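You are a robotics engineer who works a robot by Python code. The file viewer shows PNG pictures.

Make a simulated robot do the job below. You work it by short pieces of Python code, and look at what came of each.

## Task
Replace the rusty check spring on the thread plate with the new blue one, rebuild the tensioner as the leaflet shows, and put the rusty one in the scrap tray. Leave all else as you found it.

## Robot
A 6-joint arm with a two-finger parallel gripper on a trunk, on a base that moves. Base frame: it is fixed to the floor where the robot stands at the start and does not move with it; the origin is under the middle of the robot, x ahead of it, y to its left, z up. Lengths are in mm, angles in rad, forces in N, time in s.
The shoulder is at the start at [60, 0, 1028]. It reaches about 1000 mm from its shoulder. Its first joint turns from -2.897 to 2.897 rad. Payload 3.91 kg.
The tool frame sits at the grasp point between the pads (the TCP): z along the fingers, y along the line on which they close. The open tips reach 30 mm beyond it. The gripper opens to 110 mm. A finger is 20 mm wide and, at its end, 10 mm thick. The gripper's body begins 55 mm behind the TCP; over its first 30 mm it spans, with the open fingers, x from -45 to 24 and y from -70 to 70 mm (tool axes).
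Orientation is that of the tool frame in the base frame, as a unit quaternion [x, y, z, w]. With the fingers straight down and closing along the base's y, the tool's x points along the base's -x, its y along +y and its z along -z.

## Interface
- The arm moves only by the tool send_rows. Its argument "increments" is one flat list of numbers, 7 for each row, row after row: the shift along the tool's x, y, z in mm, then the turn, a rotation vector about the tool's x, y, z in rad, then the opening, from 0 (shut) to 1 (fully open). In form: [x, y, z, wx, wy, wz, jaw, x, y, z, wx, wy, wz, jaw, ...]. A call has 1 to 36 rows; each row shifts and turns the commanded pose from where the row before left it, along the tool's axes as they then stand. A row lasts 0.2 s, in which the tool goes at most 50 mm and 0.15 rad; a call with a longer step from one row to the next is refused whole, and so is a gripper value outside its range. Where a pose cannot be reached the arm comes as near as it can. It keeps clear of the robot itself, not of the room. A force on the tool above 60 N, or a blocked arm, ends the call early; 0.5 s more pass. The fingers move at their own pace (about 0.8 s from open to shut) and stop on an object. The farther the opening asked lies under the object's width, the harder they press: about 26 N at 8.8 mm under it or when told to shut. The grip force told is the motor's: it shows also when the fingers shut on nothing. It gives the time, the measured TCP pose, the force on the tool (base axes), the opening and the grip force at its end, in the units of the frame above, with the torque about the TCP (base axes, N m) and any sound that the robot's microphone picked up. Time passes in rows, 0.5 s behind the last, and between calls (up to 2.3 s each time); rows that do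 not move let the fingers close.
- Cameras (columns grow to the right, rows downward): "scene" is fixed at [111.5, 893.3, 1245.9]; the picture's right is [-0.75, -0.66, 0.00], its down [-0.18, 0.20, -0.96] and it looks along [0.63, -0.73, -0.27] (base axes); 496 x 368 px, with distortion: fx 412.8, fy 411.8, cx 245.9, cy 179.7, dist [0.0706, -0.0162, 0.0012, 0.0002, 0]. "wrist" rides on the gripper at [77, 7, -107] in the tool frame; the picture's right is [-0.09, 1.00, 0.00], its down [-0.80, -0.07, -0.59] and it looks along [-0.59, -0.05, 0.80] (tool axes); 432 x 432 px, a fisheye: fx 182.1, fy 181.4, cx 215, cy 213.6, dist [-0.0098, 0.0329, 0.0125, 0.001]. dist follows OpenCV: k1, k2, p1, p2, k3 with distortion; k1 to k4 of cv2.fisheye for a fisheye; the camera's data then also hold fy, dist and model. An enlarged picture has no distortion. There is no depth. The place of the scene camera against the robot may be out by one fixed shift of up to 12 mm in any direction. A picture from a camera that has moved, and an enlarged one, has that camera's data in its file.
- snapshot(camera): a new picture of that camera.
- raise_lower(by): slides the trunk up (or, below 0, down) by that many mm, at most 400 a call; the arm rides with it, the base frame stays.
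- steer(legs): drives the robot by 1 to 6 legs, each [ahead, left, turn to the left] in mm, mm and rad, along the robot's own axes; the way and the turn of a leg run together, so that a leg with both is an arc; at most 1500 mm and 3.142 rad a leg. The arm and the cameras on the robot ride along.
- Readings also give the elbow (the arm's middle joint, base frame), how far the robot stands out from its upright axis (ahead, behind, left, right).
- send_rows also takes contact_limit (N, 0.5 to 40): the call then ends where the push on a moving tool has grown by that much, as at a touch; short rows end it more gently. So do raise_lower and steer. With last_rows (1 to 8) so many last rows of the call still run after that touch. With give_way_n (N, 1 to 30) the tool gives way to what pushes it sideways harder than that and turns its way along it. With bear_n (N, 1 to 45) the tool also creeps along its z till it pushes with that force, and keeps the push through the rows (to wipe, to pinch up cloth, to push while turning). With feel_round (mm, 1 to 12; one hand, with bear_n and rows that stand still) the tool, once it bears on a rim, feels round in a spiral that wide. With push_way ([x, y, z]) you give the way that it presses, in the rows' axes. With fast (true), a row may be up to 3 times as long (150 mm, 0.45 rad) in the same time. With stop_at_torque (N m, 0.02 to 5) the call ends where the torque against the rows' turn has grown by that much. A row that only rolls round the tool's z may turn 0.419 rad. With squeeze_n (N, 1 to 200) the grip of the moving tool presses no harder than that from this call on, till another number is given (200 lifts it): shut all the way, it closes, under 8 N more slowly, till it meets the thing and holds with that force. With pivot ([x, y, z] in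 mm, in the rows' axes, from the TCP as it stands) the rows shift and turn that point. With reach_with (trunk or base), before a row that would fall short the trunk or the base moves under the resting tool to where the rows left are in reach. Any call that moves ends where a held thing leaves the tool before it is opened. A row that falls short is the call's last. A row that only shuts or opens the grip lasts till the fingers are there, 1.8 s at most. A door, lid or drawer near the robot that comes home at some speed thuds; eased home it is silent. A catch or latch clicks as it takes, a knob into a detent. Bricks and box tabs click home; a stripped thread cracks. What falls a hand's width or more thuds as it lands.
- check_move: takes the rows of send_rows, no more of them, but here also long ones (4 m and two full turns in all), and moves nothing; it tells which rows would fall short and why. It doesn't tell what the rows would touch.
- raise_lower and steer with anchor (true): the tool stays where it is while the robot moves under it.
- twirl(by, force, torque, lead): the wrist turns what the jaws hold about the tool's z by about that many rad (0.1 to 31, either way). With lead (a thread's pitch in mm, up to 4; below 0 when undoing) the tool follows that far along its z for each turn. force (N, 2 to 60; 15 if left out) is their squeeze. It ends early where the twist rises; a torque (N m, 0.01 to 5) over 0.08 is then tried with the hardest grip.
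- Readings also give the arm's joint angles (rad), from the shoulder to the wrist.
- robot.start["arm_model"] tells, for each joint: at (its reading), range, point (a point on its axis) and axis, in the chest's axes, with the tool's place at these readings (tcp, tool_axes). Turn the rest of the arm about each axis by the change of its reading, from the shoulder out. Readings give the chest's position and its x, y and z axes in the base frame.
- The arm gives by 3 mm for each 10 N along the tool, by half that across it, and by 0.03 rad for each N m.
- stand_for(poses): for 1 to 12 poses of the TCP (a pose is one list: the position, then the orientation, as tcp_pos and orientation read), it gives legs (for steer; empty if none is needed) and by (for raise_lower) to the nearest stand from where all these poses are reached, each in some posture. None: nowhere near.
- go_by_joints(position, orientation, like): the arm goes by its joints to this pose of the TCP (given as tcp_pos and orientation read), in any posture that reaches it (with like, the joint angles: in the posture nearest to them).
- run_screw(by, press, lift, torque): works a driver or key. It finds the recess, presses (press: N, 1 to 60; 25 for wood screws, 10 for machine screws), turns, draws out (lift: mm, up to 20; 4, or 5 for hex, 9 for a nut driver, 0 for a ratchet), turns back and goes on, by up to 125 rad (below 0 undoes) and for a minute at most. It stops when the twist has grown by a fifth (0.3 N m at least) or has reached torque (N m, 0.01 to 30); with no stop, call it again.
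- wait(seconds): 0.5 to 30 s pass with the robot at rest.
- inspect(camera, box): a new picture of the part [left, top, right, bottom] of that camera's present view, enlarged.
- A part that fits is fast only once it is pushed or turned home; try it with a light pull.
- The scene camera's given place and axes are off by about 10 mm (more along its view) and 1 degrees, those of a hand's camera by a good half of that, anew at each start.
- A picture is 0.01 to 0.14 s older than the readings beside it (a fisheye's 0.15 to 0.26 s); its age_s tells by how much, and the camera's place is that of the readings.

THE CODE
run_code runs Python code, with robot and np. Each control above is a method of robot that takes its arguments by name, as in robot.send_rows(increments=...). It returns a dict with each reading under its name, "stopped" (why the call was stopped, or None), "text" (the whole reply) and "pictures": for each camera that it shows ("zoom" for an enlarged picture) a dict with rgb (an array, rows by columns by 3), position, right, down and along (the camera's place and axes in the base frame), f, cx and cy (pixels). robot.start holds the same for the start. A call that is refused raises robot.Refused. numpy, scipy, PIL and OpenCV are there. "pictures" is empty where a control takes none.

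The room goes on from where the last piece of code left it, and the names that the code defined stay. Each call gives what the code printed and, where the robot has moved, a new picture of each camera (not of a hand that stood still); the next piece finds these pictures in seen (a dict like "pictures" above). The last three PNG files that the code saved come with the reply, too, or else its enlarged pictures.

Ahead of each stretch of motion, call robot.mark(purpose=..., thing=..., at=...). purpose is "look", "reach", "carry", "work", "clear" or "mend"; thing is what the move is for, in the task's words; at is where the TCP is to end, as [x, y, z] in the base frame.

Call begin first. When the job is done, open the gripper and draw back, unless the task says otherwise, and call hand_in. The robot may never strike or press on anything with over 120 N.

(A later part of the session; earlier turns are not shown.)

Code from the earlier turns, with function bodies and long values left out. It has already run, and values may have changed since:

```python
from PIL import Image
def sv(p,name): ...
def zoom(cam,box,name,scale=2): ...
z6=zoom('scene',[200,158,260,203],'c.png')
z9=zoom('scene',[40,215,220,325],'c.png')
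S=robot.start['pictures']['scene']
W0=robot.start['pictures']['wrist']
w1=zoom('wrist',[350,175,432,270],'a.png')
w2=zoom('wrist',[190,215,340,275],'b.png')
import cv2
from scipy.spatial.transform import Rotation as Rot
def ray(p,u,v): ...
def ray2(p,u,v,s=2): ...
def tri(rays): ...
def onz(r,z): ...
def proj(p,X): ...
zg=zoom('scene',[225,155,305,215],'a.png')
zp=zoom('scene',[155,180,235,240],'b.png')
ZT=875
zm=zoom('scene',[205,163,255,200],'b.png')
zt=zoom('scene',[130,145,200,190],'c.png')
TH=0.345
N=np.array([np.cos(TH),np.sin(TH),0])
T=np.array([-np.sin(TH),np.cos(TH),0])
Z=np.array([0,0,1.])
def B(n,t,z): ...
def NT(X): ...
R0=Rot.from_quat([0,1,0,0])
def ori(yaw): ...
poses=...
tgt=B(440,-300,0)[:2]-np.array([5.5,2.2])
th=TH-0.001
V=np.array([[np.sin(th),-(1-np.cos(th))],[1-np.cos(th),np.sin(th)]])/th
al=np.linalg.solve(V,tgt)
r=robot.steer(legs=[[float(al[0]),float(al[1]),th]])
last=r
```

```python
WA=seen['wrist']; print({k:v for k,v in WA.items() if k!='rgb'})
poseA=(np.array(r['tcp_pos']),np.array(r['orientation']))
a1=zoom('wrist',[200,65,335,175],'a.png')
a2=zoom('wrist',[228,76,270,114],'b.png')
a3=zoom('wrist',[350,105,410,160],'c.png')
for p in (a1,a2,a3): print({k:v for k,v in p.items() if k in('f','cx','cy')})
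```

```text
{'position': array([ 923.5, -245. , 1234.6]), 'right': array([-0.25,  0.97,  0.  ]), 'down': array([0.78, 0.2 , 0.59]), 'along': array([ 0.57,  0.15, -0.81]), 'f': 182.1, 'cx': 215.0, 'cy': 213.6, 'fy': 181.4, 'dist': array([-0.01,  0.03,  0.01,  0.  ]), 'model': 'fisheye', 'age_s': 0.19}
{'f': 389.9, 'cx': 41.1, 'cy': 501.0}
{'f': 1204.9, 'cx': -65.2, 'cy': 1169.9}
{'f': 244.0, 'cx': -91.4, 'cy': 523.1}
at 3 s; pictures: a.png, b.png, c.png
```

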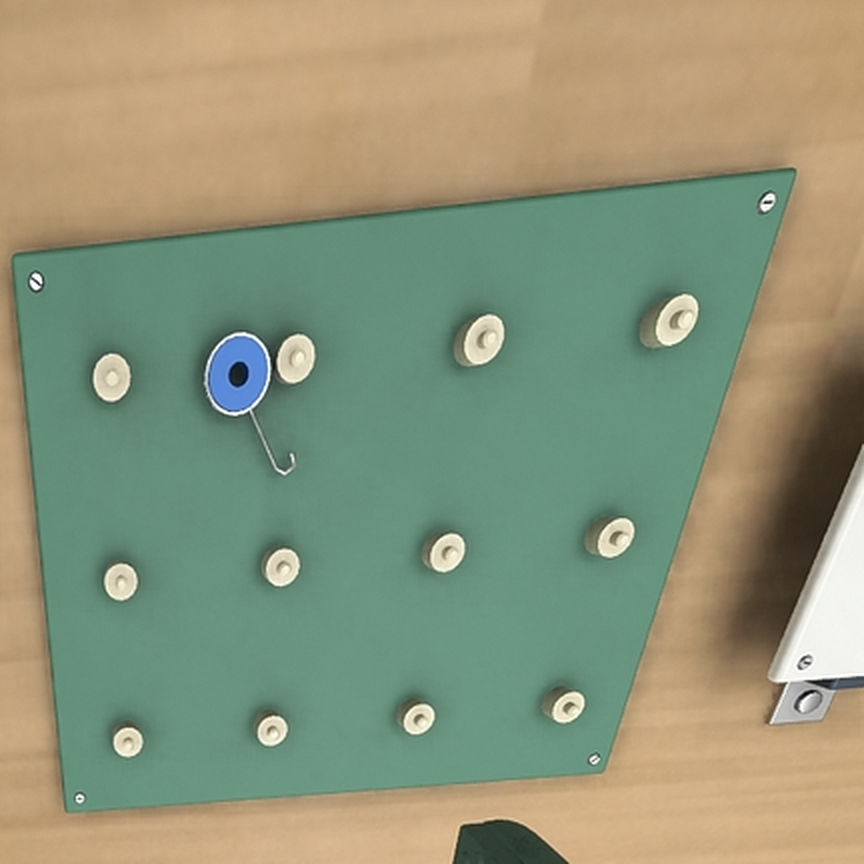

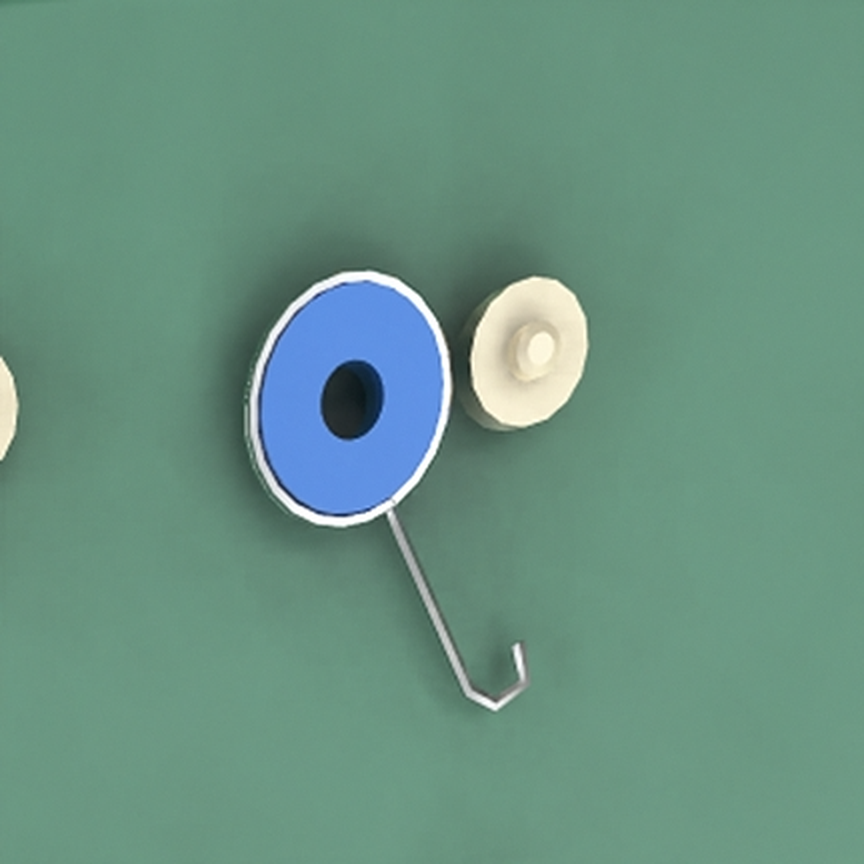

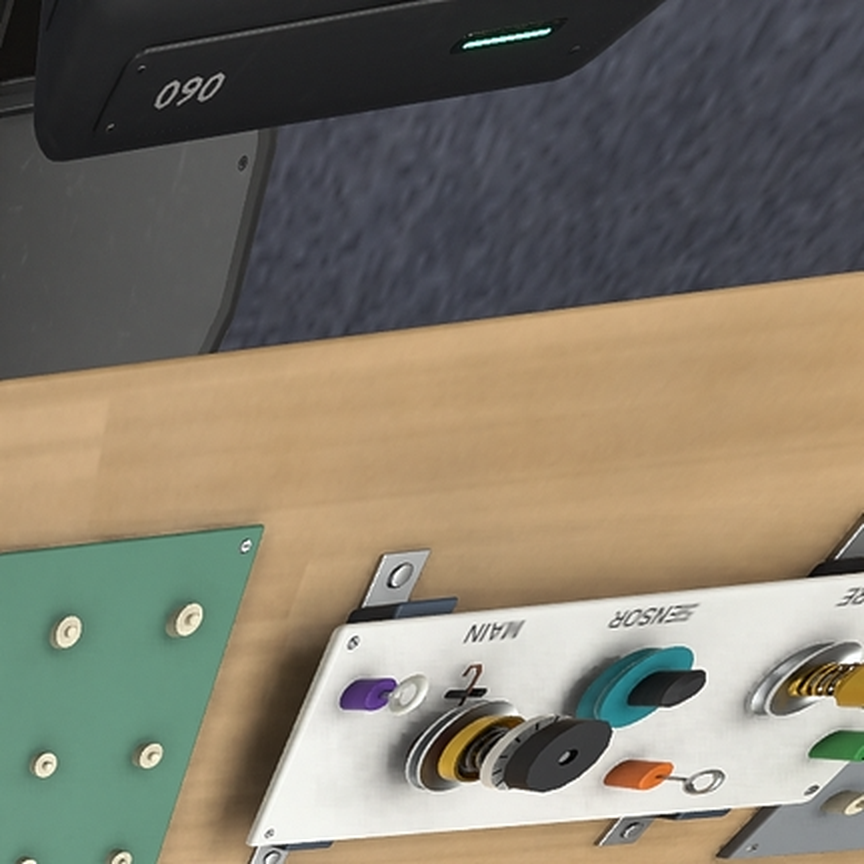

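```python
f1=zoom('wrist',[115,178,170,233],'a.png')
f2=zoom('wrist',[280,168,335,223],'b.png')
f3=zoom('scene',[235,62,299,110],'c.png')
def toolpt(pose,v): return pose[0]+Rot.from_quat(pose[1]).apply(v)
for p in (f1,f2,f3):
    print([ (v,(proj(p,toolpt(poseA,v))[0]+.5)*2-.5) for v in [(10,-55,30),(-10,-55,30),(10,55,30),(-10,55,30)]])
```

```text
[((10, -55, 30), array([603.24, 197.13])), ((-10, -55, 30), array([689.33, 450.61])), ((10, 55, 30), array([2314.49,   60.92])), ((-10, 55, 30), array([2276.65,  333.73]))]
[((10, -55, 30), array([-1527.51,   367.83])), ((-10, -55, 30), array([-1451.52,   591.57])), ((10, 55, 30), array([-17.08, 247.61])), ((-10, 55, 30), array([-50.49, 488.41]))]
[((10, -55, 30), array([601.19, 726.2 ])), ((-10, -55, 30), array([518.22, 723.11])), ((10, 55, 30), array([443.72, 773.82])), ((-10, 55, 30), array([355.59, 770.25]))]
at 3 s; pictures: a.png, b.png, c.png
```

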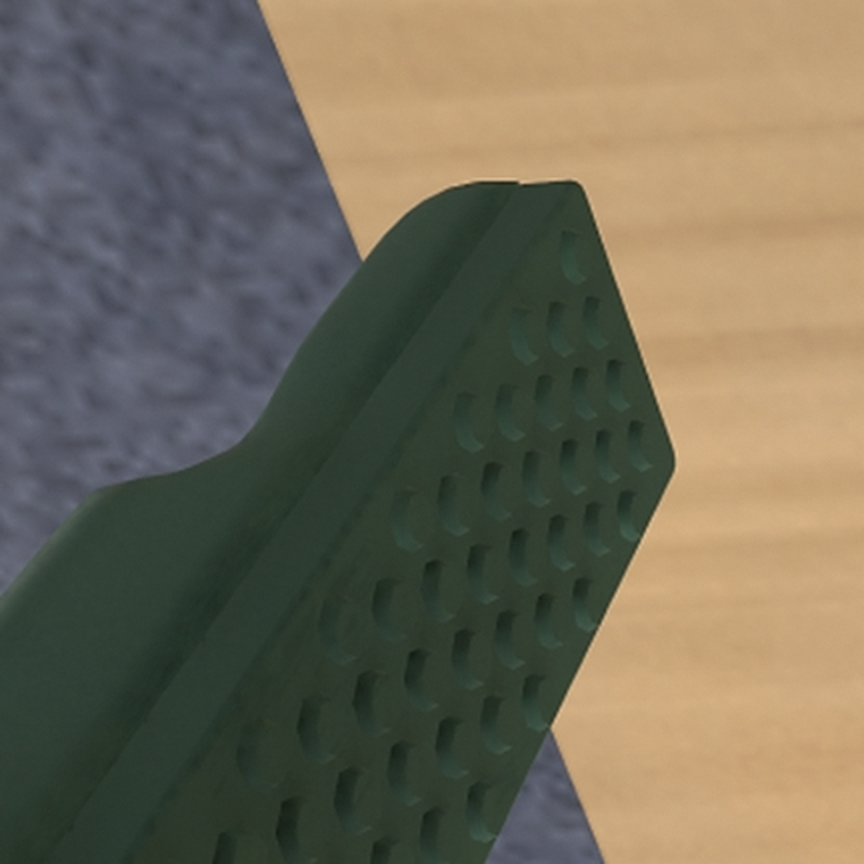

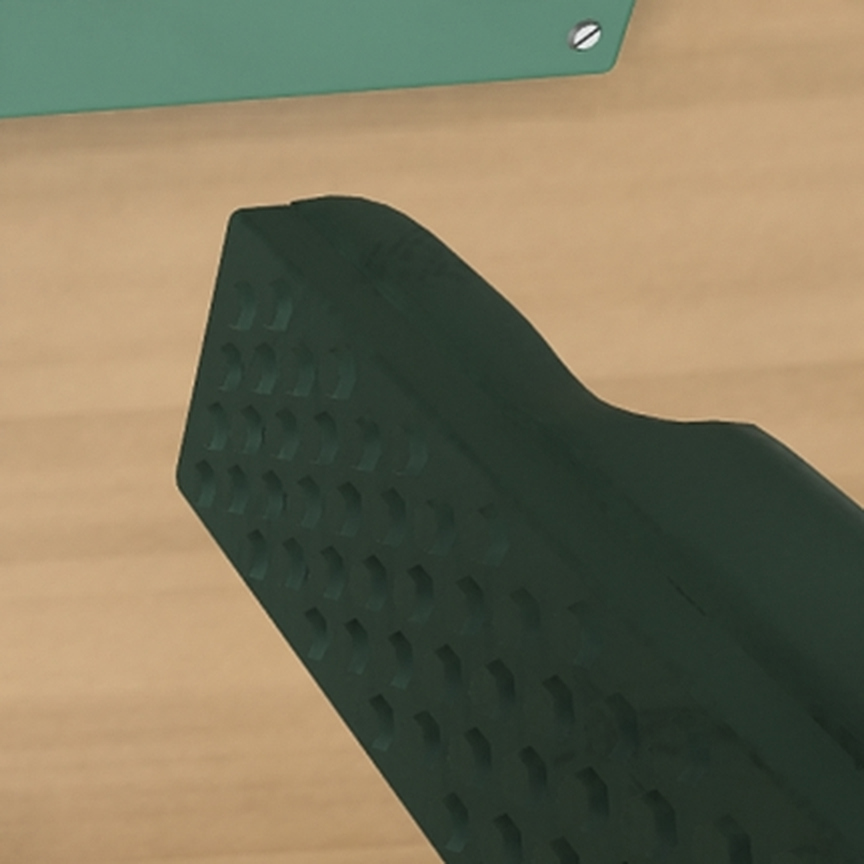

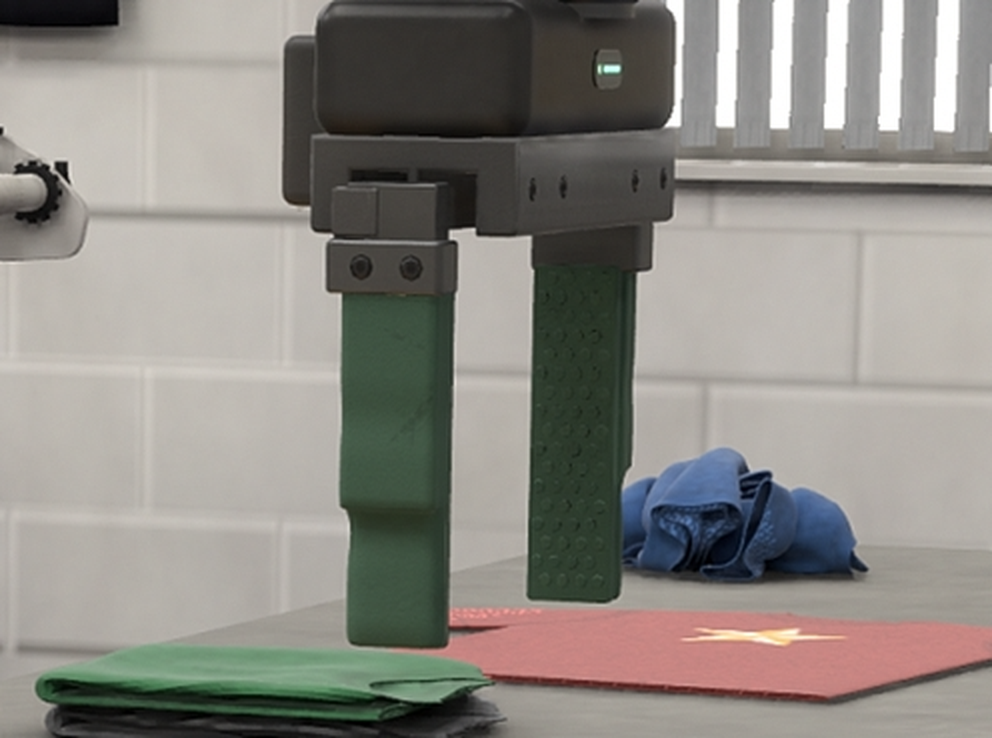

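```python
tips=[(10,-55,30),(-10,-55,30),(10,55,30),(-10,55,30)]
print(proj(WA,np.array([toolpt(poseA,v) for v in tips])))
obs_t=[(f1,581,179),(f1,677,463),(f2,232,210),(f2,175,483)]
for (p,u,v) in obs_t:
    o,d=ray2(p,u,v); print(proj(WA,o+150*d), Rot.from_quat(poseA[1]).inv().apply(onz((o,d),poseA[0][2]-30)-poseA[0]))
print({k:v for k,v in f1.items() if k!='rgb'});print({k:v for k,v in f2.items() if k!='rgb'})
for n,(u,v),(us,vs) in [('gs',(767,202),(611,451)),('gs2',(35,282),(874,216)),('gs3',(80,798),(279,151)),('p1',(684,319),(536,353)),('p4',(111,377),(758,174))]:
    X,e=tri([ray2(a1,u,v),ray2(zg,us,vs)]); print(n,NT(X),e)
print(NT(tri([ray2(a1,767,202),ray2(w2,511,465)])[0]),tri([ray2(a1,767,202),ray2(w2,511,465)])[1])
```

```text
[[151.94 187.47]
 [157.5  206.  ]
 [277.86 177.68]
 [275.91 197.39]]
[[150.48 186.21]] [ 11.46 -55.99  29.89]
[[156.63 206.94]] [-10.87 -56.1   29.85]
[[296.09 175.74]] [11.27 72.19 30.19]
[[292.92 197.37]] [-11.12  72.26  30.15]
{'position': array([ 923.5, -245. , 1234.6]), 'right': array([-0.25,  0.97,  0.  ]), 'down': array([0.78, 0.2 , 0.59]), 'along': array([ 0.57,  0.15, -0.81]), 'f': 1174.2, 'cx': 728.5, 'cy': 276.0, 'age_s': 0.19}
{'position': array([ 923.5, -245. , 1234.6]), 'right': array([-0.25,  0.97,  0.  ]), 'down': array([0.78, 0.2 , 0.59]), 'along': array([ 0.57,  0.15, -0.81]), 'f': 1036.4, 'cx': -387.0, 'cy': 340.5, 'age_s': 0.19}
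gs [ 751.89 -319.55  884.97] [np.float64(4.440530360050841), np.float64(4.440530360051064)]
gs2 [ 749.42 -553.65  888.49] [np.float64(3.399494179062067), np.float64(3.3994941790619717)]
gs3 [ 928.5  -554.48  888.9 ] [np.float64(5.57705957975415), np.float64(5.577059579754065)]
p1 [ 779.27 -344.14  899.92] [np.float64(4.613054201878626), np.float64(4.613054201878677)]
p4 [ 776.86 -530.84  903.22] [np.float64(3.800156591297316), np.float64(3.8001565912973745)]
[ 747.71 -311.88  877.35] [np.float64(3.75437094482348), np.float64(3.7543709448235045)]
at 3 s; pictures: none, as the robot has not moved
```

```python
X,e=tri([ray2(a3,567,757),ray2(zm,460,85)]); print('nut top',NT(X),e)
def cur(): return np.array(last['tcp_pos'],float),Rot.from_quat(last['orientation'])
def yaw_of(R):
    y=R.apply([0,1,0]); return np.arctan2(-(y@N),y@T)
def rows_from(poses,p0=None,Rr=None):
    if p0 is None: p0,Rr=cur()
    out=[]
    for p,R,j in poses:
        d=Rr.inv().apply(p-p0); w=(Rr.inv()*R).as_rotvec()
        out+=[float(x) for x in (*d,*w,min(1,max(0,j/110.)))]
        p0,Rr=p,R
    return out
def path(pts,blend=30,vmax=45,acc=14,v_end=None,slow0=0,slow1=0,vs=8,nmin=1):
    pts=[np.array(p,float) for p in pts]; D=[pts[0]]
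    for i in range(1,len(pts)-1):
        a,b,c=pts[i-1],pts[i],pts[i+1]; la,lc=np.linalg.norm(a-b),np.linalg.norm(c-b)
        bl=blend[i-1] if hasattr(blend,'__len__') else blend
        b0,b1=bl if hasattr(bl,'__len__') else (bl,bl)
        s=b+(a-b)/la*min(b0,la*(1 if i==1 else .5)); e=b+(c-b)/lc*min(b1,lc*(1 if i==len(pts)-2 else .5))
        D+=[(1-u)**2*s+2*u*(1-u)*b+u*u*e for u in np.linspace(0,1,21)]
    D.append(pts[-1]); D=np.array(D)
    s=np.r_[0,np.cumsum(np.linalg.norm(np.diff(D,axis=0),axis=1))]; L=max(s[-1],1e-6)
    g=np.linspace(0,L,2001); m=(g[1:]+g[:-1])/2
    v=np.minimum(vmax,np.minimum(np.sqrt(2*acc*m),np.sqrt(2*acc*(L-m))))
    if slow0: v=np.minimum(v,np.sqrt(vs**2+2*acc*np.maximum(0,m-slow0)))
    if slow1: v=np.minimum(v,np.sqrt(vs**2+2*acc*np.maximum(0,L-m-slow1)))
    t=np.r_[0,np.cumsum(np.diff(g)/v)]; n=max(nmin,int(np.ceil(t[-1])))
    ss=np.interp(np.arange(1,n+1)/n*t[-1],t,g)
    return np.stack([np.interp(ss,s,D[:,k]) for k in range(3)],1),ss/L
def show(r):
    R=Rot.from_quat(r['orientation'])
    print('t',r['time_s'],'NT',NT(r['tcp_pos']),'tip',NT(np.array(r['tcp_pos'])+R.apply([0,0,30])),'yaw %.3f'%yaw_of(R),'tilt',NT(R.apply([0,0,1000]))[:2],'F',NT(r['contact_force']),'M',NT(r['torque']),'w',r['grip_width'],'g',r['grasp_force'],'stop',r['stopped'])
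    ex=[l for l in r['text'].split('\n') if l.split(':')[0] not in ('time_s','tcp_pos','orientation','contact_force','torque','grip_width','grasp_force','joint angles','elbow','trunk travel left (down, up)','robot x, y, heading','stands out','chest position','chest axes')]
    if ex: print('   ',ex)
def send(rows,**k):
    global last
    last=robot.send_rows(increments=rows,**k); show(last); return last
def mark(purpose,thing,p): robot.mark(purpose=purpose,thing=thing,at=[float(x) for x in p])
p0,Rr=cur(); tg=B(843,-187,1065)
P,u=path([p0,tg])
rows=rows_from([(p,ori(0),110+(50-110)*x) for p,x in zip(P,u)])
print(robot.check_move(increments=rows)['text'])
mark('reach','black nut of the tensioner',tg)
send(rows); print(last['text'])
```

```text
nut top [ 846.87 -198.62  976.48] [np.float64(5.0953541217408675), np.float64(5.095354121741041)]
every row is in reach
t 6.5 NT [ 842.21 -185.14 1065.4 ] tip [ 842.07 -185.24 1035.4 ] yaw -0.003 tilt [-4.63 -3.25] F [-0.5   0.07  0.6 ] M [-0.02  0.03 -0.01] w 51.1 g 0.0 stop None
    ["joints allow a turn about the tool's z of: [2.443, -3.491]"]
time_s: 6.5
tcp_pos: [855.2, 110.6, 1065.4]
orientation: [-0.17, 0.985, -0.002, -0.002]
contact_force: [-0.5, -0.1, 0.6]
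torque: [-0.03, 0.02, -0.01]
grip_width: 51.1
grasp_force: 0.0
joint angles: [-0.49, 0.239, 0.0, 1.733, 0.0, 1.173, 0.494]
elbow: [598.3, -74.3, 1459.5]
joints allow a turn about the tool's z of: [2.443, -3.491]
trunk travel left (down, up): [-443.0, 97.0]
robot x, y, heading: [504.1, -134.0, 0.346]
stands out: [462.0, 280.0, 280.0, 280.0]
chest position: [506.9, -134.9, 1028.6]
chest axes: [[0.9414, 0.3372, -0.0004], [-0.3372, 0.9414, -0.0004], [0.0002, 0.0005, 1.0]]
at 7 s; pictures: scene, wrist
```

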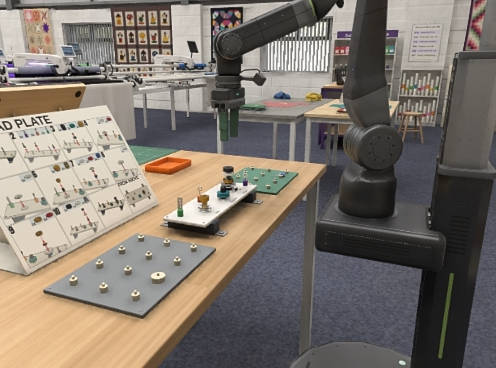

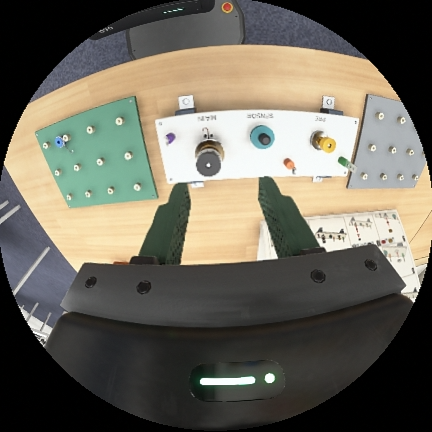

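```python
WB=seen['wrist']; poseB=(np.array(last['tcp_pos']),np.array(last['orientation']))
b1=zoom('wrist',[150,92,245,190],'a.png')
b2=zoom('wrist',[80,95,160,200],'b.png')
b3=zoom('wrist',[170,140,280,230],'c.png')
```

```text
at 7 s; pictures: a.png, b.png, c.png
```

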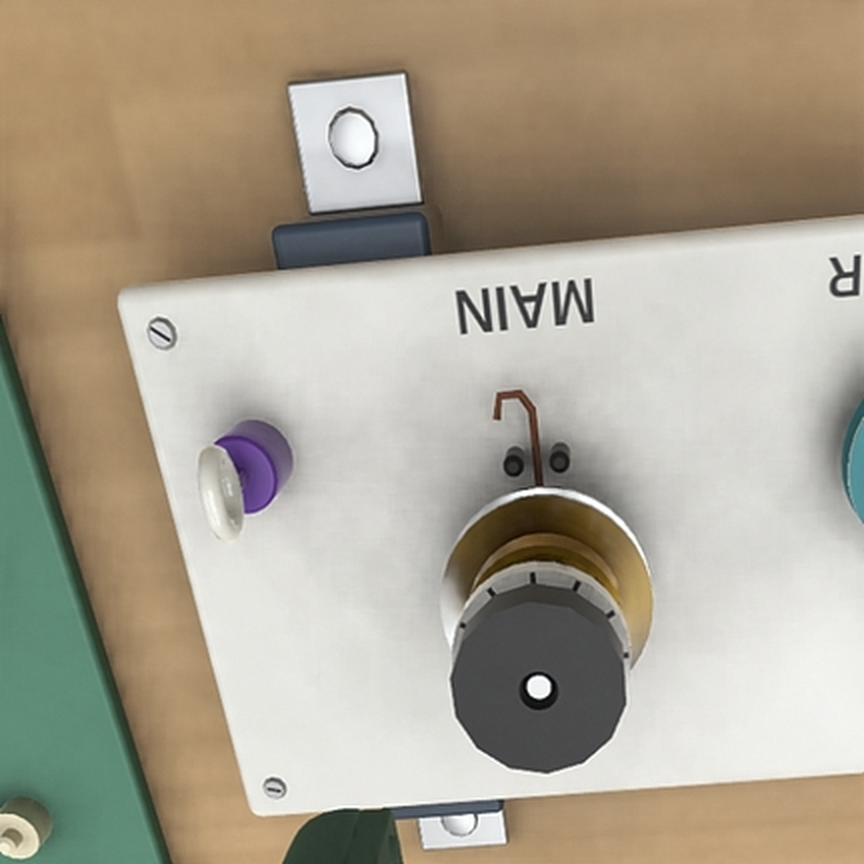

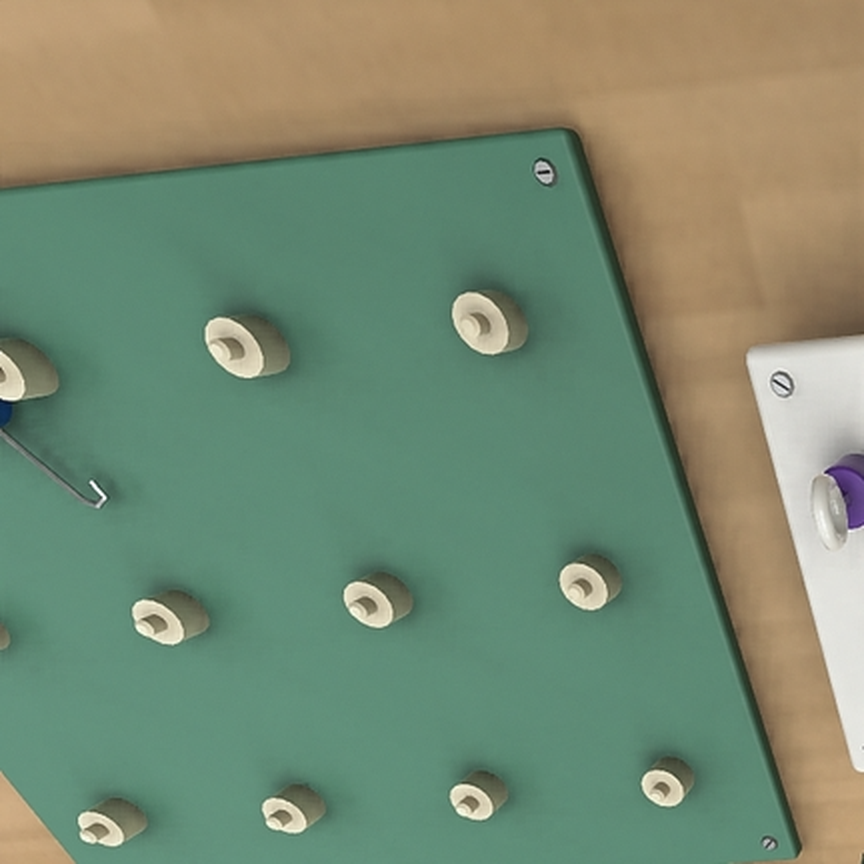

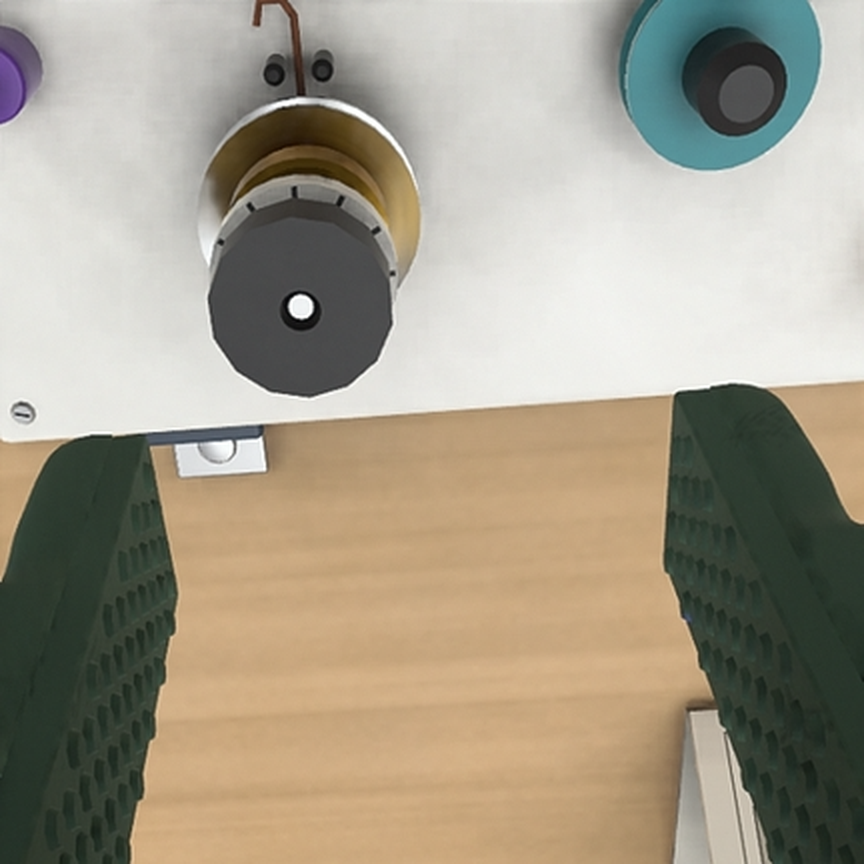

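```python
b4=zoom('wrist',[300,92,385,188],'a.png')
b5=zoom('wrist',[185,122,235,180],'b.png')
b6=zoom('scene',[190,120,270,180],'c.png')
```

```text
at 7 s; pictures: a.png, b.png, c.png
```

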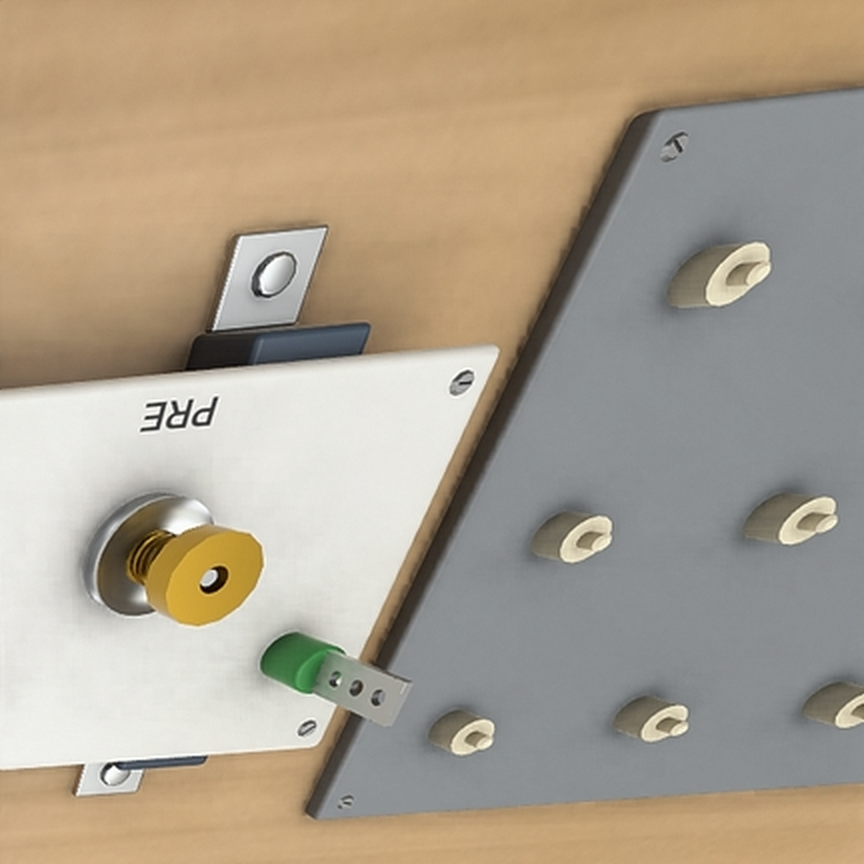

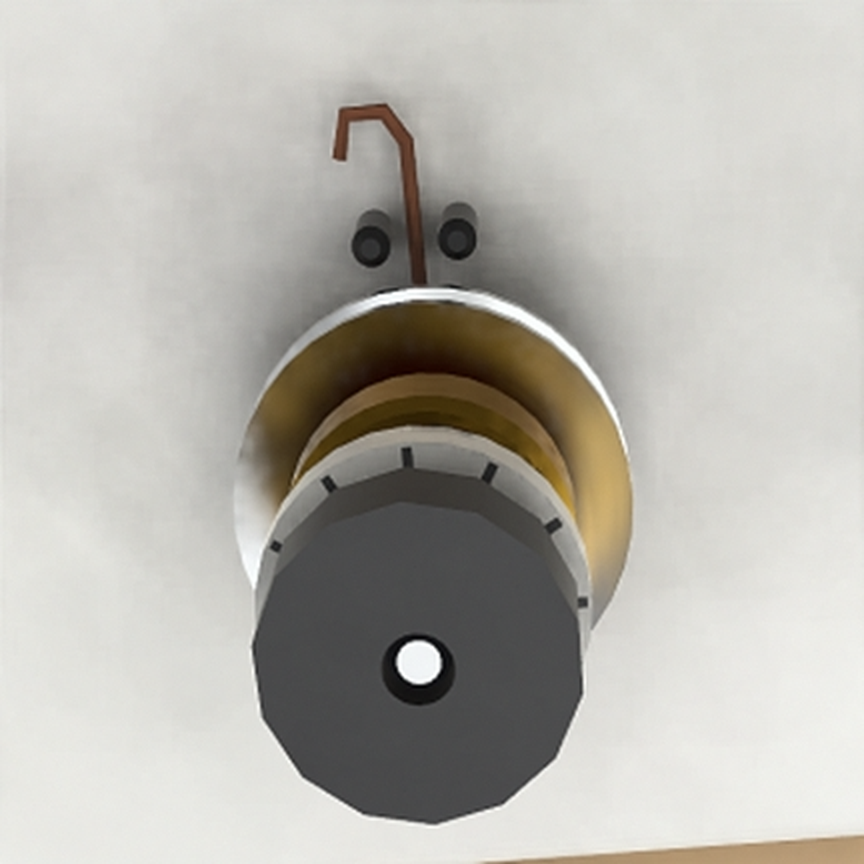

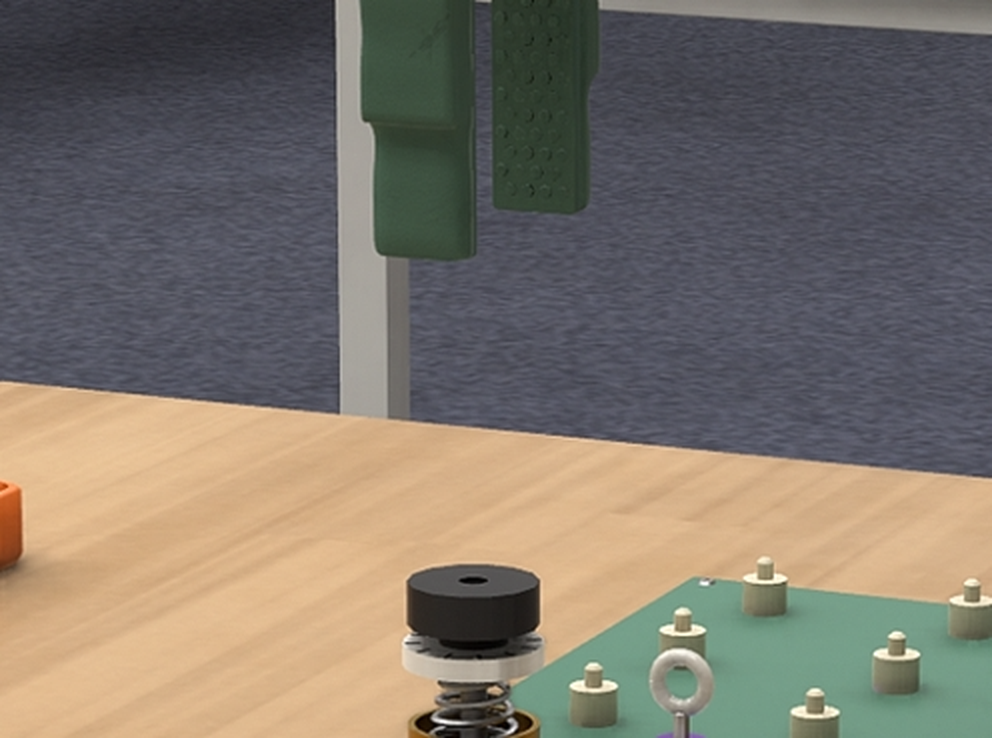

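```python
from scipy.optimize import least_squares
def nrm(p,u,v,s=2): return np.array([((u+.5)/s-.5-p['cx'])/p['f'],((v+.5)/s-.5-p['cy'])/p['f']]),p['f']*s
def camR(p): return Rot.from_matrix(np.stack([p['right'],p['down'],p['along']],1))
RA=Rot.from_quat(poseA[1]); RB=Rot.from_quat(poseB[1])
Rw0=Rot.concatenate([RA.inv()*camR(WA),RB.inv()*camR(WB),Rot.from_quat(robot.start['orientation']).inv()*camR(W0)]).mean()
pw0=(RA.inv().apply(WA['position']-poseA[0])+RB.inv().apply(WB['position']-poseB[0]))/2
print(RA.inv().apply(WA['position']-poseA[0]),RB.inv().apply(WB['position']-poseB[0]),1000*(Rw0.inv()*RA.inv()*camR(WA)).as_rotvec(),1000*(Rw0.inv()*RB.inv()*camR(WB)).as_rotvec())
views={'A':poseA,'B':poseB}
OBS=[]
def ob(view,p,d,sig=1.5):
    for n,(u,v) in d.items():
        xy,f=nrm(p,u,v); OBS.append((view,n,xy,f/sig))
ob('A',a1,dict(gs1=(767,202),gs2=(35,282),gs3=(80,798),gs4=(594,759),g00=(686,319),g01=(489,338),g02=(298,357),g03=(111,377),g10=(622,539),g11=(450,554),g12=(283,568),g13=(120,583),g20=(574,708),g21=(421,720),g22=(273,733),g23=(127,745),ps1=(805,662) if 0 else (805,662)))
OBS[:]=[o for o in OBS if o[1]!='ps1']
ob('A',a1,dict(ps4=(805,662)))
ob('A',a3,dict(nut=(567,757),ps1=(353,642),ps4=(269,833),ps3=(811,789),foot=(401,574),gs1=(246,546)))
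ob('B',b1,dict(nut=(538.5,690),ps1=(161,333),ps4=(274,788),foot=(352,139)))
ob('B',b5,dict(nut=(418,669),pin1=(370,247),pin2=(457,240)),2)
ob('B',b2,dict(gs1=(543,172),gs4=(768,843),g00=(467,326),g01=(216,349),g10=(576,589),g11=(355,606),g12=(142,625),g20=(656,788),g21=(462,803),g22=(271,817),g23=(85,833),ps1=(781,384)))
ob('B',b4,dict(foot2=(276,275),ps2=(462,382),ps3=(307,728),pre=(213,578),ys1=(676,147),ys2=(346,802),y0=(763,270),y1=(605,540),y2=(488,740),y11=(830,521),y21=(682,727)))
ob('S',zg,dict(gs1=(611,450),gs2=(874,215),gs3=(279,151),g00=(536,353),g01=(617,288),g02=(690,229),g03=(758,174),g10=(299,323),g11=(387,261),g12=(469,204),g13=(544,152),g21=(166,236),g22=(255,181),g23=(337,129),ps1=(363,369),foot=(413,560)))
ob('S',zm,dict(nut=(460,85),pin1=(631,483),pin2=(605,501)),2)
ob('S',zp,dict(foot2=(824,637),ps2=(599,524),ps3=(153,450),pre=(609,196)))
ob('S',z9,dict(ys1=(941,249),ys2=(531,172),y0=(842,227),y1=(693,198),y2=(551,172),y11=(593,267),y21=(445,237),ywide=(645,386),y01=(751,300),y03=(522,485),y12=(479,348),y13=(346,441),y22=(322,313),y23=(181,400)))
# finger tips: (view, cam, sx, sy, width)
TIP=[]
def tp(view,cam,p,w,l,sig):
    for (sx,sy,u,v) in l:
        xy,f=nrm(p,u,v); TIP.append((view,cam,sx,sy,w,xy,f/sig))
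tp('A','w',f1,109.9,[(1,-1,581,179),(-1,-1,677,463)],4); tp('A','w',f2,109.9,[(1,1,232,210),(-1,1,175,483)],4)
tp('B','w',b3,51.1,[(1,-1,147,433),(-1,-1,179,595),(1,1,674,392),(-1,1,664,560)],3)
tp('A','s',f3,109.9,[(1,-1,609,603),(-1,-1,526,600),(1,1,448,645)],2)
tp('B','s',b6,51.1,[(1,-1,575,214),(-1,-1,492,210),(1,1,477,254)],2)
def gridpt(n,G):
    if n[0]=='g' and n[1].isdigit():
        i,j=int(n[1]),int(n[2]); a,b=i*G[4],-j*G[4]
        return B(G[0]+a*np.cos(G[3])-b*np.sin(G[3]),G[1]+a*np.sin(G[3])+b*np.cos(G[3]),G[2])
    m={'y0':(0,0),'y1':(1,0),'y2':(2,0),'y01':(0,1),'ywide':(0,2),'y03':(0,3),'y11':(1,1),'y12':(1,2),'y13':(1,3),'y21':(2,1),'y22':(2,2),'y23':(2,3)}
    if n in m:
        a,b=m[n][0]*G[4],m[n][1]*G[4]
        return B(G[5]+a*np.cos(G[7])-b*np.sin(G[7]),G[6]+a*np.sin(G[7])+b*np.cos(G[7]),G[2])
def BA(fprior=0.002,verbose=True):
    global CAL
    G0=np.array([779,-344,890,0,62,779,130,0.])
    names=sorted({o[1] for o in OBS if gridpt(o[1],G0) is None}); vs=list(views)
    x0=np.r_[np.zeros(12),9.7,0,0,0,G0,np.zeros(6*len(vs)),np.concatenate([CAL['L'][n] if 'CAL' in globals() and n in CAL['L'] else B(840,-200,900) for n in names])]
    def un(x):
        c=dict(pw=pw0+x[0:3],Rw=Rw0*Rot.from_rotvec(x[3:6]),ps=S['position']+x[6:9],Rs=camR(S)*Rot.from_rotvec(x[9:12]),hw=x[12],dw=x[13],kw=1+x[14],ks=1+x[15],G=x[16:24])
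        k=24; c['V']={}
        for v in vs:
            c['V'][v]=(views[v][0]+x[k:k+3],Rot.from_rotvec(x[k+3:k+6])*Rot.from_quat(views[v][1])); k+=6
        c['L']={n:x[k+3*i:k+3*i+3] for i,n in enumerate(names)}
        return c
    def pj(c,view,cam,X):
        if cam=='s': q=c['Rs'].inv().apply(X-c['ps']); return q[:2]/q[2]*c['ks']
        p,R=c['V'][view]; q=c['Rw'].inv().apply(R.inv().apply(X-p)-c['pw']); return q[:2]/q[2]*c['kw']
    def res(x):
        c=un(x); r=[]
        for v,n,xy,w in OBS:
            X=c['L'][n] if n in c['L'] else gridpt(n,c['G'])
            r+=list((pj(c,v,'s' if v=='S' else 'w',X)-xy)*w)
        for v,cam,sx,sy,wd,xy,w in TIP:
            p,R=c['V'][v]; r+=list((pj(c,v,cam,p+R.apply([sx*c['hw'],sy*(wd/2+c['dw']),30]))-xy)*w)
        r+=list(x[0:3]/15)+list(x[3:6]/.02)+list(x[6:9]/25)+list(x[9:12]/.03)+[(x[12]-9.7)/.5,x[13]/.5,x[14]/fprior,x[15]/fprior]
        for i in range(len(vs)): r+=list(x[24+6*i:27+6*i]/.3)+list(x[27+6*i:30+6*i]/.0015)
        L=c['L']
        for g in (['ps1','ps2','ps3','ps4'],['gs1','gs2','gs3','gs4','ys1','ys2'],['foot','foot2'],['pin1','pin2']):
            r+=[(L[n][2]-L[g[0]][2])/.1 for n in g[1:]]
        return np.array(r)
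    s=least_squares(res,x0,x_scale='jac'); s=least_squares(res,s.x,x_scale='jac',loss='soft_l1'); CAL=un(s.x)
    sd=np.sqrt(np.diag(np.linalg.inv(s.jac.T@s.jac)))
    if verbose:
        print('rms',np.sqrt(np.mean(s.fun**2)),'w',s.x[:3],s.x[3:6]*1000,'sd',sd[:3],sd[3:6]*1000,'s',s.x[6:9],s.x[9:12]*1000,'hw,dw',s.x[12:14],'k',s.x[14:16]*1000)
        print('G',CAL['G'],CAL['G'][[3,7]]*1000,sd[16:24])
        for i,v in enumerate(vs): print(v,s.x[24+6*i:27+6*i],1000*s.x[27+6*i:30+6*i])
        for i,n in enumerate(names): print(n,NT(CAL['L'][n]),sd[24+6*len(vs)+3*i:][:3])
        rr=s.fun[:2*(len(OBS)+len(TIP))].reshape(-1,2)
        print([(o[:2],e) for o,e in zip(OBS+TIP,rr) if np.abs(e).max()>1.8])
BA(); 
```

```text
[  77.2     7.01 -107.06] [  75.58    7.89 -108.18] [ 1.88 -0.88 -1.09] [-0.93 -0.01  1.29]
rms 0.593039181833777 w [-8.81 -8.22 17.51] [ 1.16 -1.16 -2.8 ] sd [0.49 0.26 0.52] [2.35 1.52 1.38] s [ -4.52   2.49 -10.97] [-11.47  -0.57  -8.93] hw,dw [9.85 1.06] k [ 0.86 -0.  ]
G [ 783.33 -347.68  872.63   -0.01   63.92  786.41  122.48   -0.01] [-8.51 -8.41] [0.46 0.4  0.54 0.   0.14 0.84 1.04 0.  ]
A [-0.13  0.04  0.13] [-0.1   1.63 -0.03]
B [ 0.14 -0.04 -0.13] [ 0.21 -1.3   1.13]
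foot [ 774.44 -233.16  855.36] [0.53 0.44 0.63]
foot2 [776.     7.46 855.36] [0.78 0.73 0.63]
gs1 [ 755.62 -323.04  857.99] [0.51 0.48 0.6 ]
gs2 [ 753.78 -563.22  857.99] [0.68 0.68 0.6 ]
gs3 [ 937.35 -564.27  857.99] [0.87 0.72 0.6 ]
gs4 [ 939.9  -324.56  858.  ] [0.71 0.59 0.6 ]
nut [ 852.61 -201.45  951.94] [0.42 0.36 0.49]
pin1 [ 828.53 -205.83  895.8 ] [0.48 0.39 0.56]
pin2 [ 828.64 -196.76  895.8 ] [0.48 0.4  0.56]
pre [837.51 -27.88 923.63] [0.65 0.67 0.55]
ps1 [ 801.02 -270.38  887.61] [0.45 0.39 0.55]
ps2 [803.25  44.48 887.61] [0.8  0.8  0.55]
ps3 [897.41  43.86 887.61] [0.76 0.82 0.55]
ps4 [ 895.29 -270.98  887.62] [0.54 0.45 0.56]
ys1 [758.74  97.69 858.  ] [0.95 0.94 0.6 ]
ys2 [942.6   96.54 857.99] [0.96 1.08 0.6 ]
[(('B', 'g10'), array([-1.94,  1.08])), (('B', 'g20'), array([-1.18,  3.74])), (('B', 'g21'), array([-0.62,  2.82])), (('B', 'g22'), array([0.58, 2.37])), (('B', 's'), array([ 0.31, -1.97]))]
at 7 s; pictures: none, as the robot has not moved
```

```python
r=robot.snapshot(camera='wrist'); print(r['text'],r.keys())
R_0=Rot.from_quat(robot.start['orientation'])
print(R_0.inv().apply(W0['position']-robot.start['tcp_pos']))
for p in (WB,b1,b2,b3,b4,b5,r['pictures']['wrist']): print(p['position'],p['along']*1000,p['right']*1000)
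print(last['pictures'].keys())
if 'wrist' in last['pictures']:
    p=last['pictures']['wrist'];print(p['position'],p['along']*1000,p['right']*1000, RB.inv().apply(p['position']-poseB[0]))
r=robot.check_move(increments=[0,0,0,0,0,0,.46]); print(r)
```

```text
taken dict_keys(['stopped', 'text', 'taken', 'pictures'])
[  78.51    7.   -107.04]
[ 781.7   93.2 1173.9] [ 574.3  146.3 -805.5] [-250.2  968.2   -2.5]
[ 781.7   93.2 1173.9] [ 574.3  146.3 -805.5] [-250.2  968.2   -2.5]
[ 781.7   93.2 1173.9] [ 574.3  146.3 -805.5] [-250.2  968.2   -2.5]
[ 781.7   93.2 1173.9] [ 574.3  146.3 -805.5] [-250.2  968.2   -2.5]
[ 781.7   93.2 1173.9] [ 574.3  146.3 -805.5] [-250.2  968.2   -2.5]
[ 781.7   93.2 1173.9] [ 574.3  146.3 -805.5] [-250.2  968.2   -2.5]
[ 781.7   93.2 1173.9] [ 574.3  146.3 -805.5] [-250.2  968.2   -2.5]
dict_keys([])
{'stopped': None, 'text': 'every row is in reach', 'every row is in reach': '', 'pictures': {}}
at 7 s; pictures: scene, wrist
```

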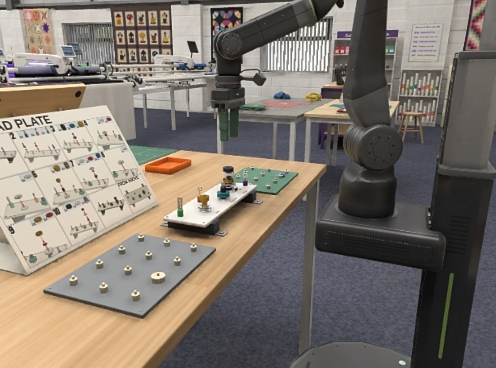

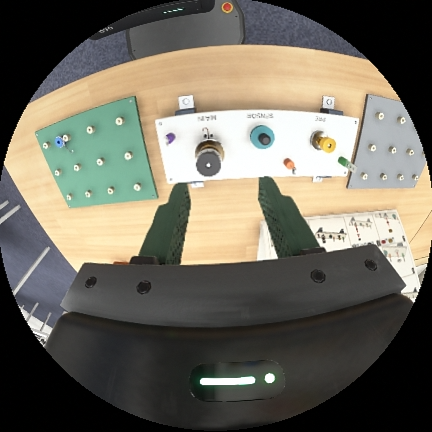

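```python
pw0=np.array([77.,7.,-107.]); Rw0=R0.inv()*camR(W0)
def pose_of(p):
    R=camR(p)*Rw0.inv(); return np.array(p['position'])-R.apply(pw0),R
for p,q in ((W0,(robot.start['tcp_pos'],robot.start['orientation'])),(WA,poseA),(WB,poseB)):
    a,R=pose_of(p); print(NT(a),NT(q[0]),yaw_of(R)*1000,NT(R.apply([0,0,1000])),1000*(R.inv()*Rot.from_quat(q[1])).as_rotvec())
def pq(p): a,R=pose_of(p); return a,R.as_quat()
views={'A':pq(WA),'B':pq(WB)}
BA()
def fix(p):
    q=dict(p)
    if np.linalg.norm(np.array(p['position'])-S['position'])<1: pos,R,k=CAL['ps'],CAL['Rs'],CAL['ks']
    else:
        a,Rt=pose_of(p); pos,R,k=a+Rt.apply(CAL['pw']),Rt*CAL['Rw'],CAL['kw']
    M=R.as_matrix(); q.update(position=pos,right=M[:,0],down=M[:,1],along=M[:,2],f=p['f']*k)
    if 'fy' in p: q['fy']=p['fy']*k
    return q
def overlay(p,circles,name,s=2,crop=None,pts=()):
    q=fix(p); im=cv2.resize(p['rgb'],None,fx=s,fy=s,interpolation=cv2.INTER_CUBIC)
    for c,r in circles:
        a=np.linspace(0,2*np.pi,49); P=c+r*np.stack([np.cos(a),np.sin(a),0*a],1)
        for u,v in (proj(q,P)+.5)*s-.5: cv2.circle(im,(int(round(u*8)),int(round(v*8))),8,(0,255,0),-1,cv2.LINE_AA,3)
    for X in pts:
        u,v=(proj(q,X)[0]+.5)*s-.5; cv2.circle(im,(int(round(u*8)),int(round(v*8))),14,(255,0,0),-1,cv2.LINE_AA,3)
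    if crop: im=im[crop[1]:crop[3],crop[0]:crop[2]]
    Image.fromarray(im).save(name)
POST=CAL['L']['nut'].copy()
def side(p,u,v,c,s=2):
    o,d=ray2(fix(p),u,v,s); k=((c-o)[:2]@d[:2])/(d[:2]@d[:2]); X=o+k*d; return round(float(np.linalg.norm((X-c)[:2])),1),round(float(X[2]),1)
for n,(u,v) in dict(nutTL=(352,88),nutTR=(569,88),nutBL=(353,153),dialTL=(345,184),dialTR=(578,184),dialBL=(346,220),cupTL=(354,317),cupTR=(569,317),cupBL=(355,372),d1L=(312,392),d1R=(612,392),d2L=(313,443),d2R=(612,443),feltL=(394,412),sprR=(535,533)).items(): print(n,side(zm,u,v,POST))
overlay(b2,[],'a.png',pts=[gridpt('g%d%d'%(i,j),CAL['G']) for i in range(3) for j in range(4)])
```

```text
[ 322.51 -379.64 1129.  ] [ 323.73 -380.08 1128.8 ] -345.0 [    0.     0. -1000.] [0. 2. 0.]
[ 862.93 -549.94 1127.39] [ 863.25 -549.74 1127.4 ] -1.5544361004079674 [   -2.61     0.6  -1000.  ] [-1.71 -0.99 -0.34]
[ 843.84 -184.37 1066.72] [ 842.21 -185.14 1065.4 ] -4.915317983576326 [  -2.63   -3.11 -999.99] [ 0.15  2.   -1.73]
rms 0.6433376542650151 w [-9.35 -7.63 16.61] [ 0.69 -3.19 -0.36] sd [0.49 0.29 0.54] [2.04 1.7  1.38] s [-1.56  9.1  -9.81] [-11.52   3.84  -7.63] hw,dw [9.85 1.15] k [0.98 0.26]
G [ 783.99 -347.06  872.86   -0.01   64.06  789.27  124.19   -0.01] [-13.1  -13.03] [0.45 0.42 1.09 0.   0.15 0.76 1.11 0.  ]
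A [0.   0.15 0.78] [ 1.76  0.62 -1.67]
B [-0.   -0.15 -0.76] [-0.59 -0.3   0.73]
foot [ 775.63 -232.25  855.55] [0.52 0.47 1.15]
foot2 [778.29   8.92 855.55] [0.73 0.8  1.15]
gs1 [ 756.35 -322.26  858.19] [0.5  0.49 1.12]
gs2 [ 753.39 -562.9   858.19] [0.66 0.73 1.13]
gs3 [ 937.34 -564.77  858.19] [0.86 0.76 1.13]
gs4 [ 941.01 -324.61  858.2 ] [0.72 0.6  1.13]
nut [ 854.11 -200.83  952.34] [0.4  0.4  1.06]
pin1 [ 829.97 -205.1   896.09] [0.45 0.43 1.1 ]
pin2 [ 830.12 -196.01  896.09] [0.45 0.44 1.1 ]
pre [839.77 -26.77 924.  ] [0.6  0.73 1.09]
ps1 [ 802.1  -269.67  887.88] [0.43 0.42 1.1 ]
ps2 [805.77  45.92 887.88] [0.74 0.87 1.1 ]
ps3 [900.14  44.85 887.88] [0.71 0.89 1.1 ]
ps4 [ 896.55 -270.72  887.88] [0.53 0.47 1.1 ]
ys1 [761.42  99.45 858.19] [0.88 1.02 1.13]
ys2 [945.7   97.46 858.19] [0.91 1.16 1.13]
[(('B', 'g10'), array([-1.94,  1.  ])), (('B', 'g20'), array([-1.17,  3.63])), (('B', 'g21'), array([-0.6 ,  2.71])), (('B', 'g22'), array([0.62, 2.27])), (('B', 's'), array([ 0.33, -2.22]))]
nutTL (14.8, 952.0)
nutTR (15.4, 951.9)
nutBL (14.7, 942.6)
dialTL (15.8, 938.2)
dialTR (16.6, 938.1)
dialBL (15.7, 933.0)
cupTL (14.7, 918.9)
cupTR (15.4, 918.8)
cupBL (14.6, 910.8)
d1L (20.7, 908.0)
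d1R (21.4, 907.8)
d2L (20.6, 900.5)
d2R (21.4, 900.3)
feltL (9.2, 904.9)
sprR (10.6, 887.0)
at 7 s; pictures: a.png
```

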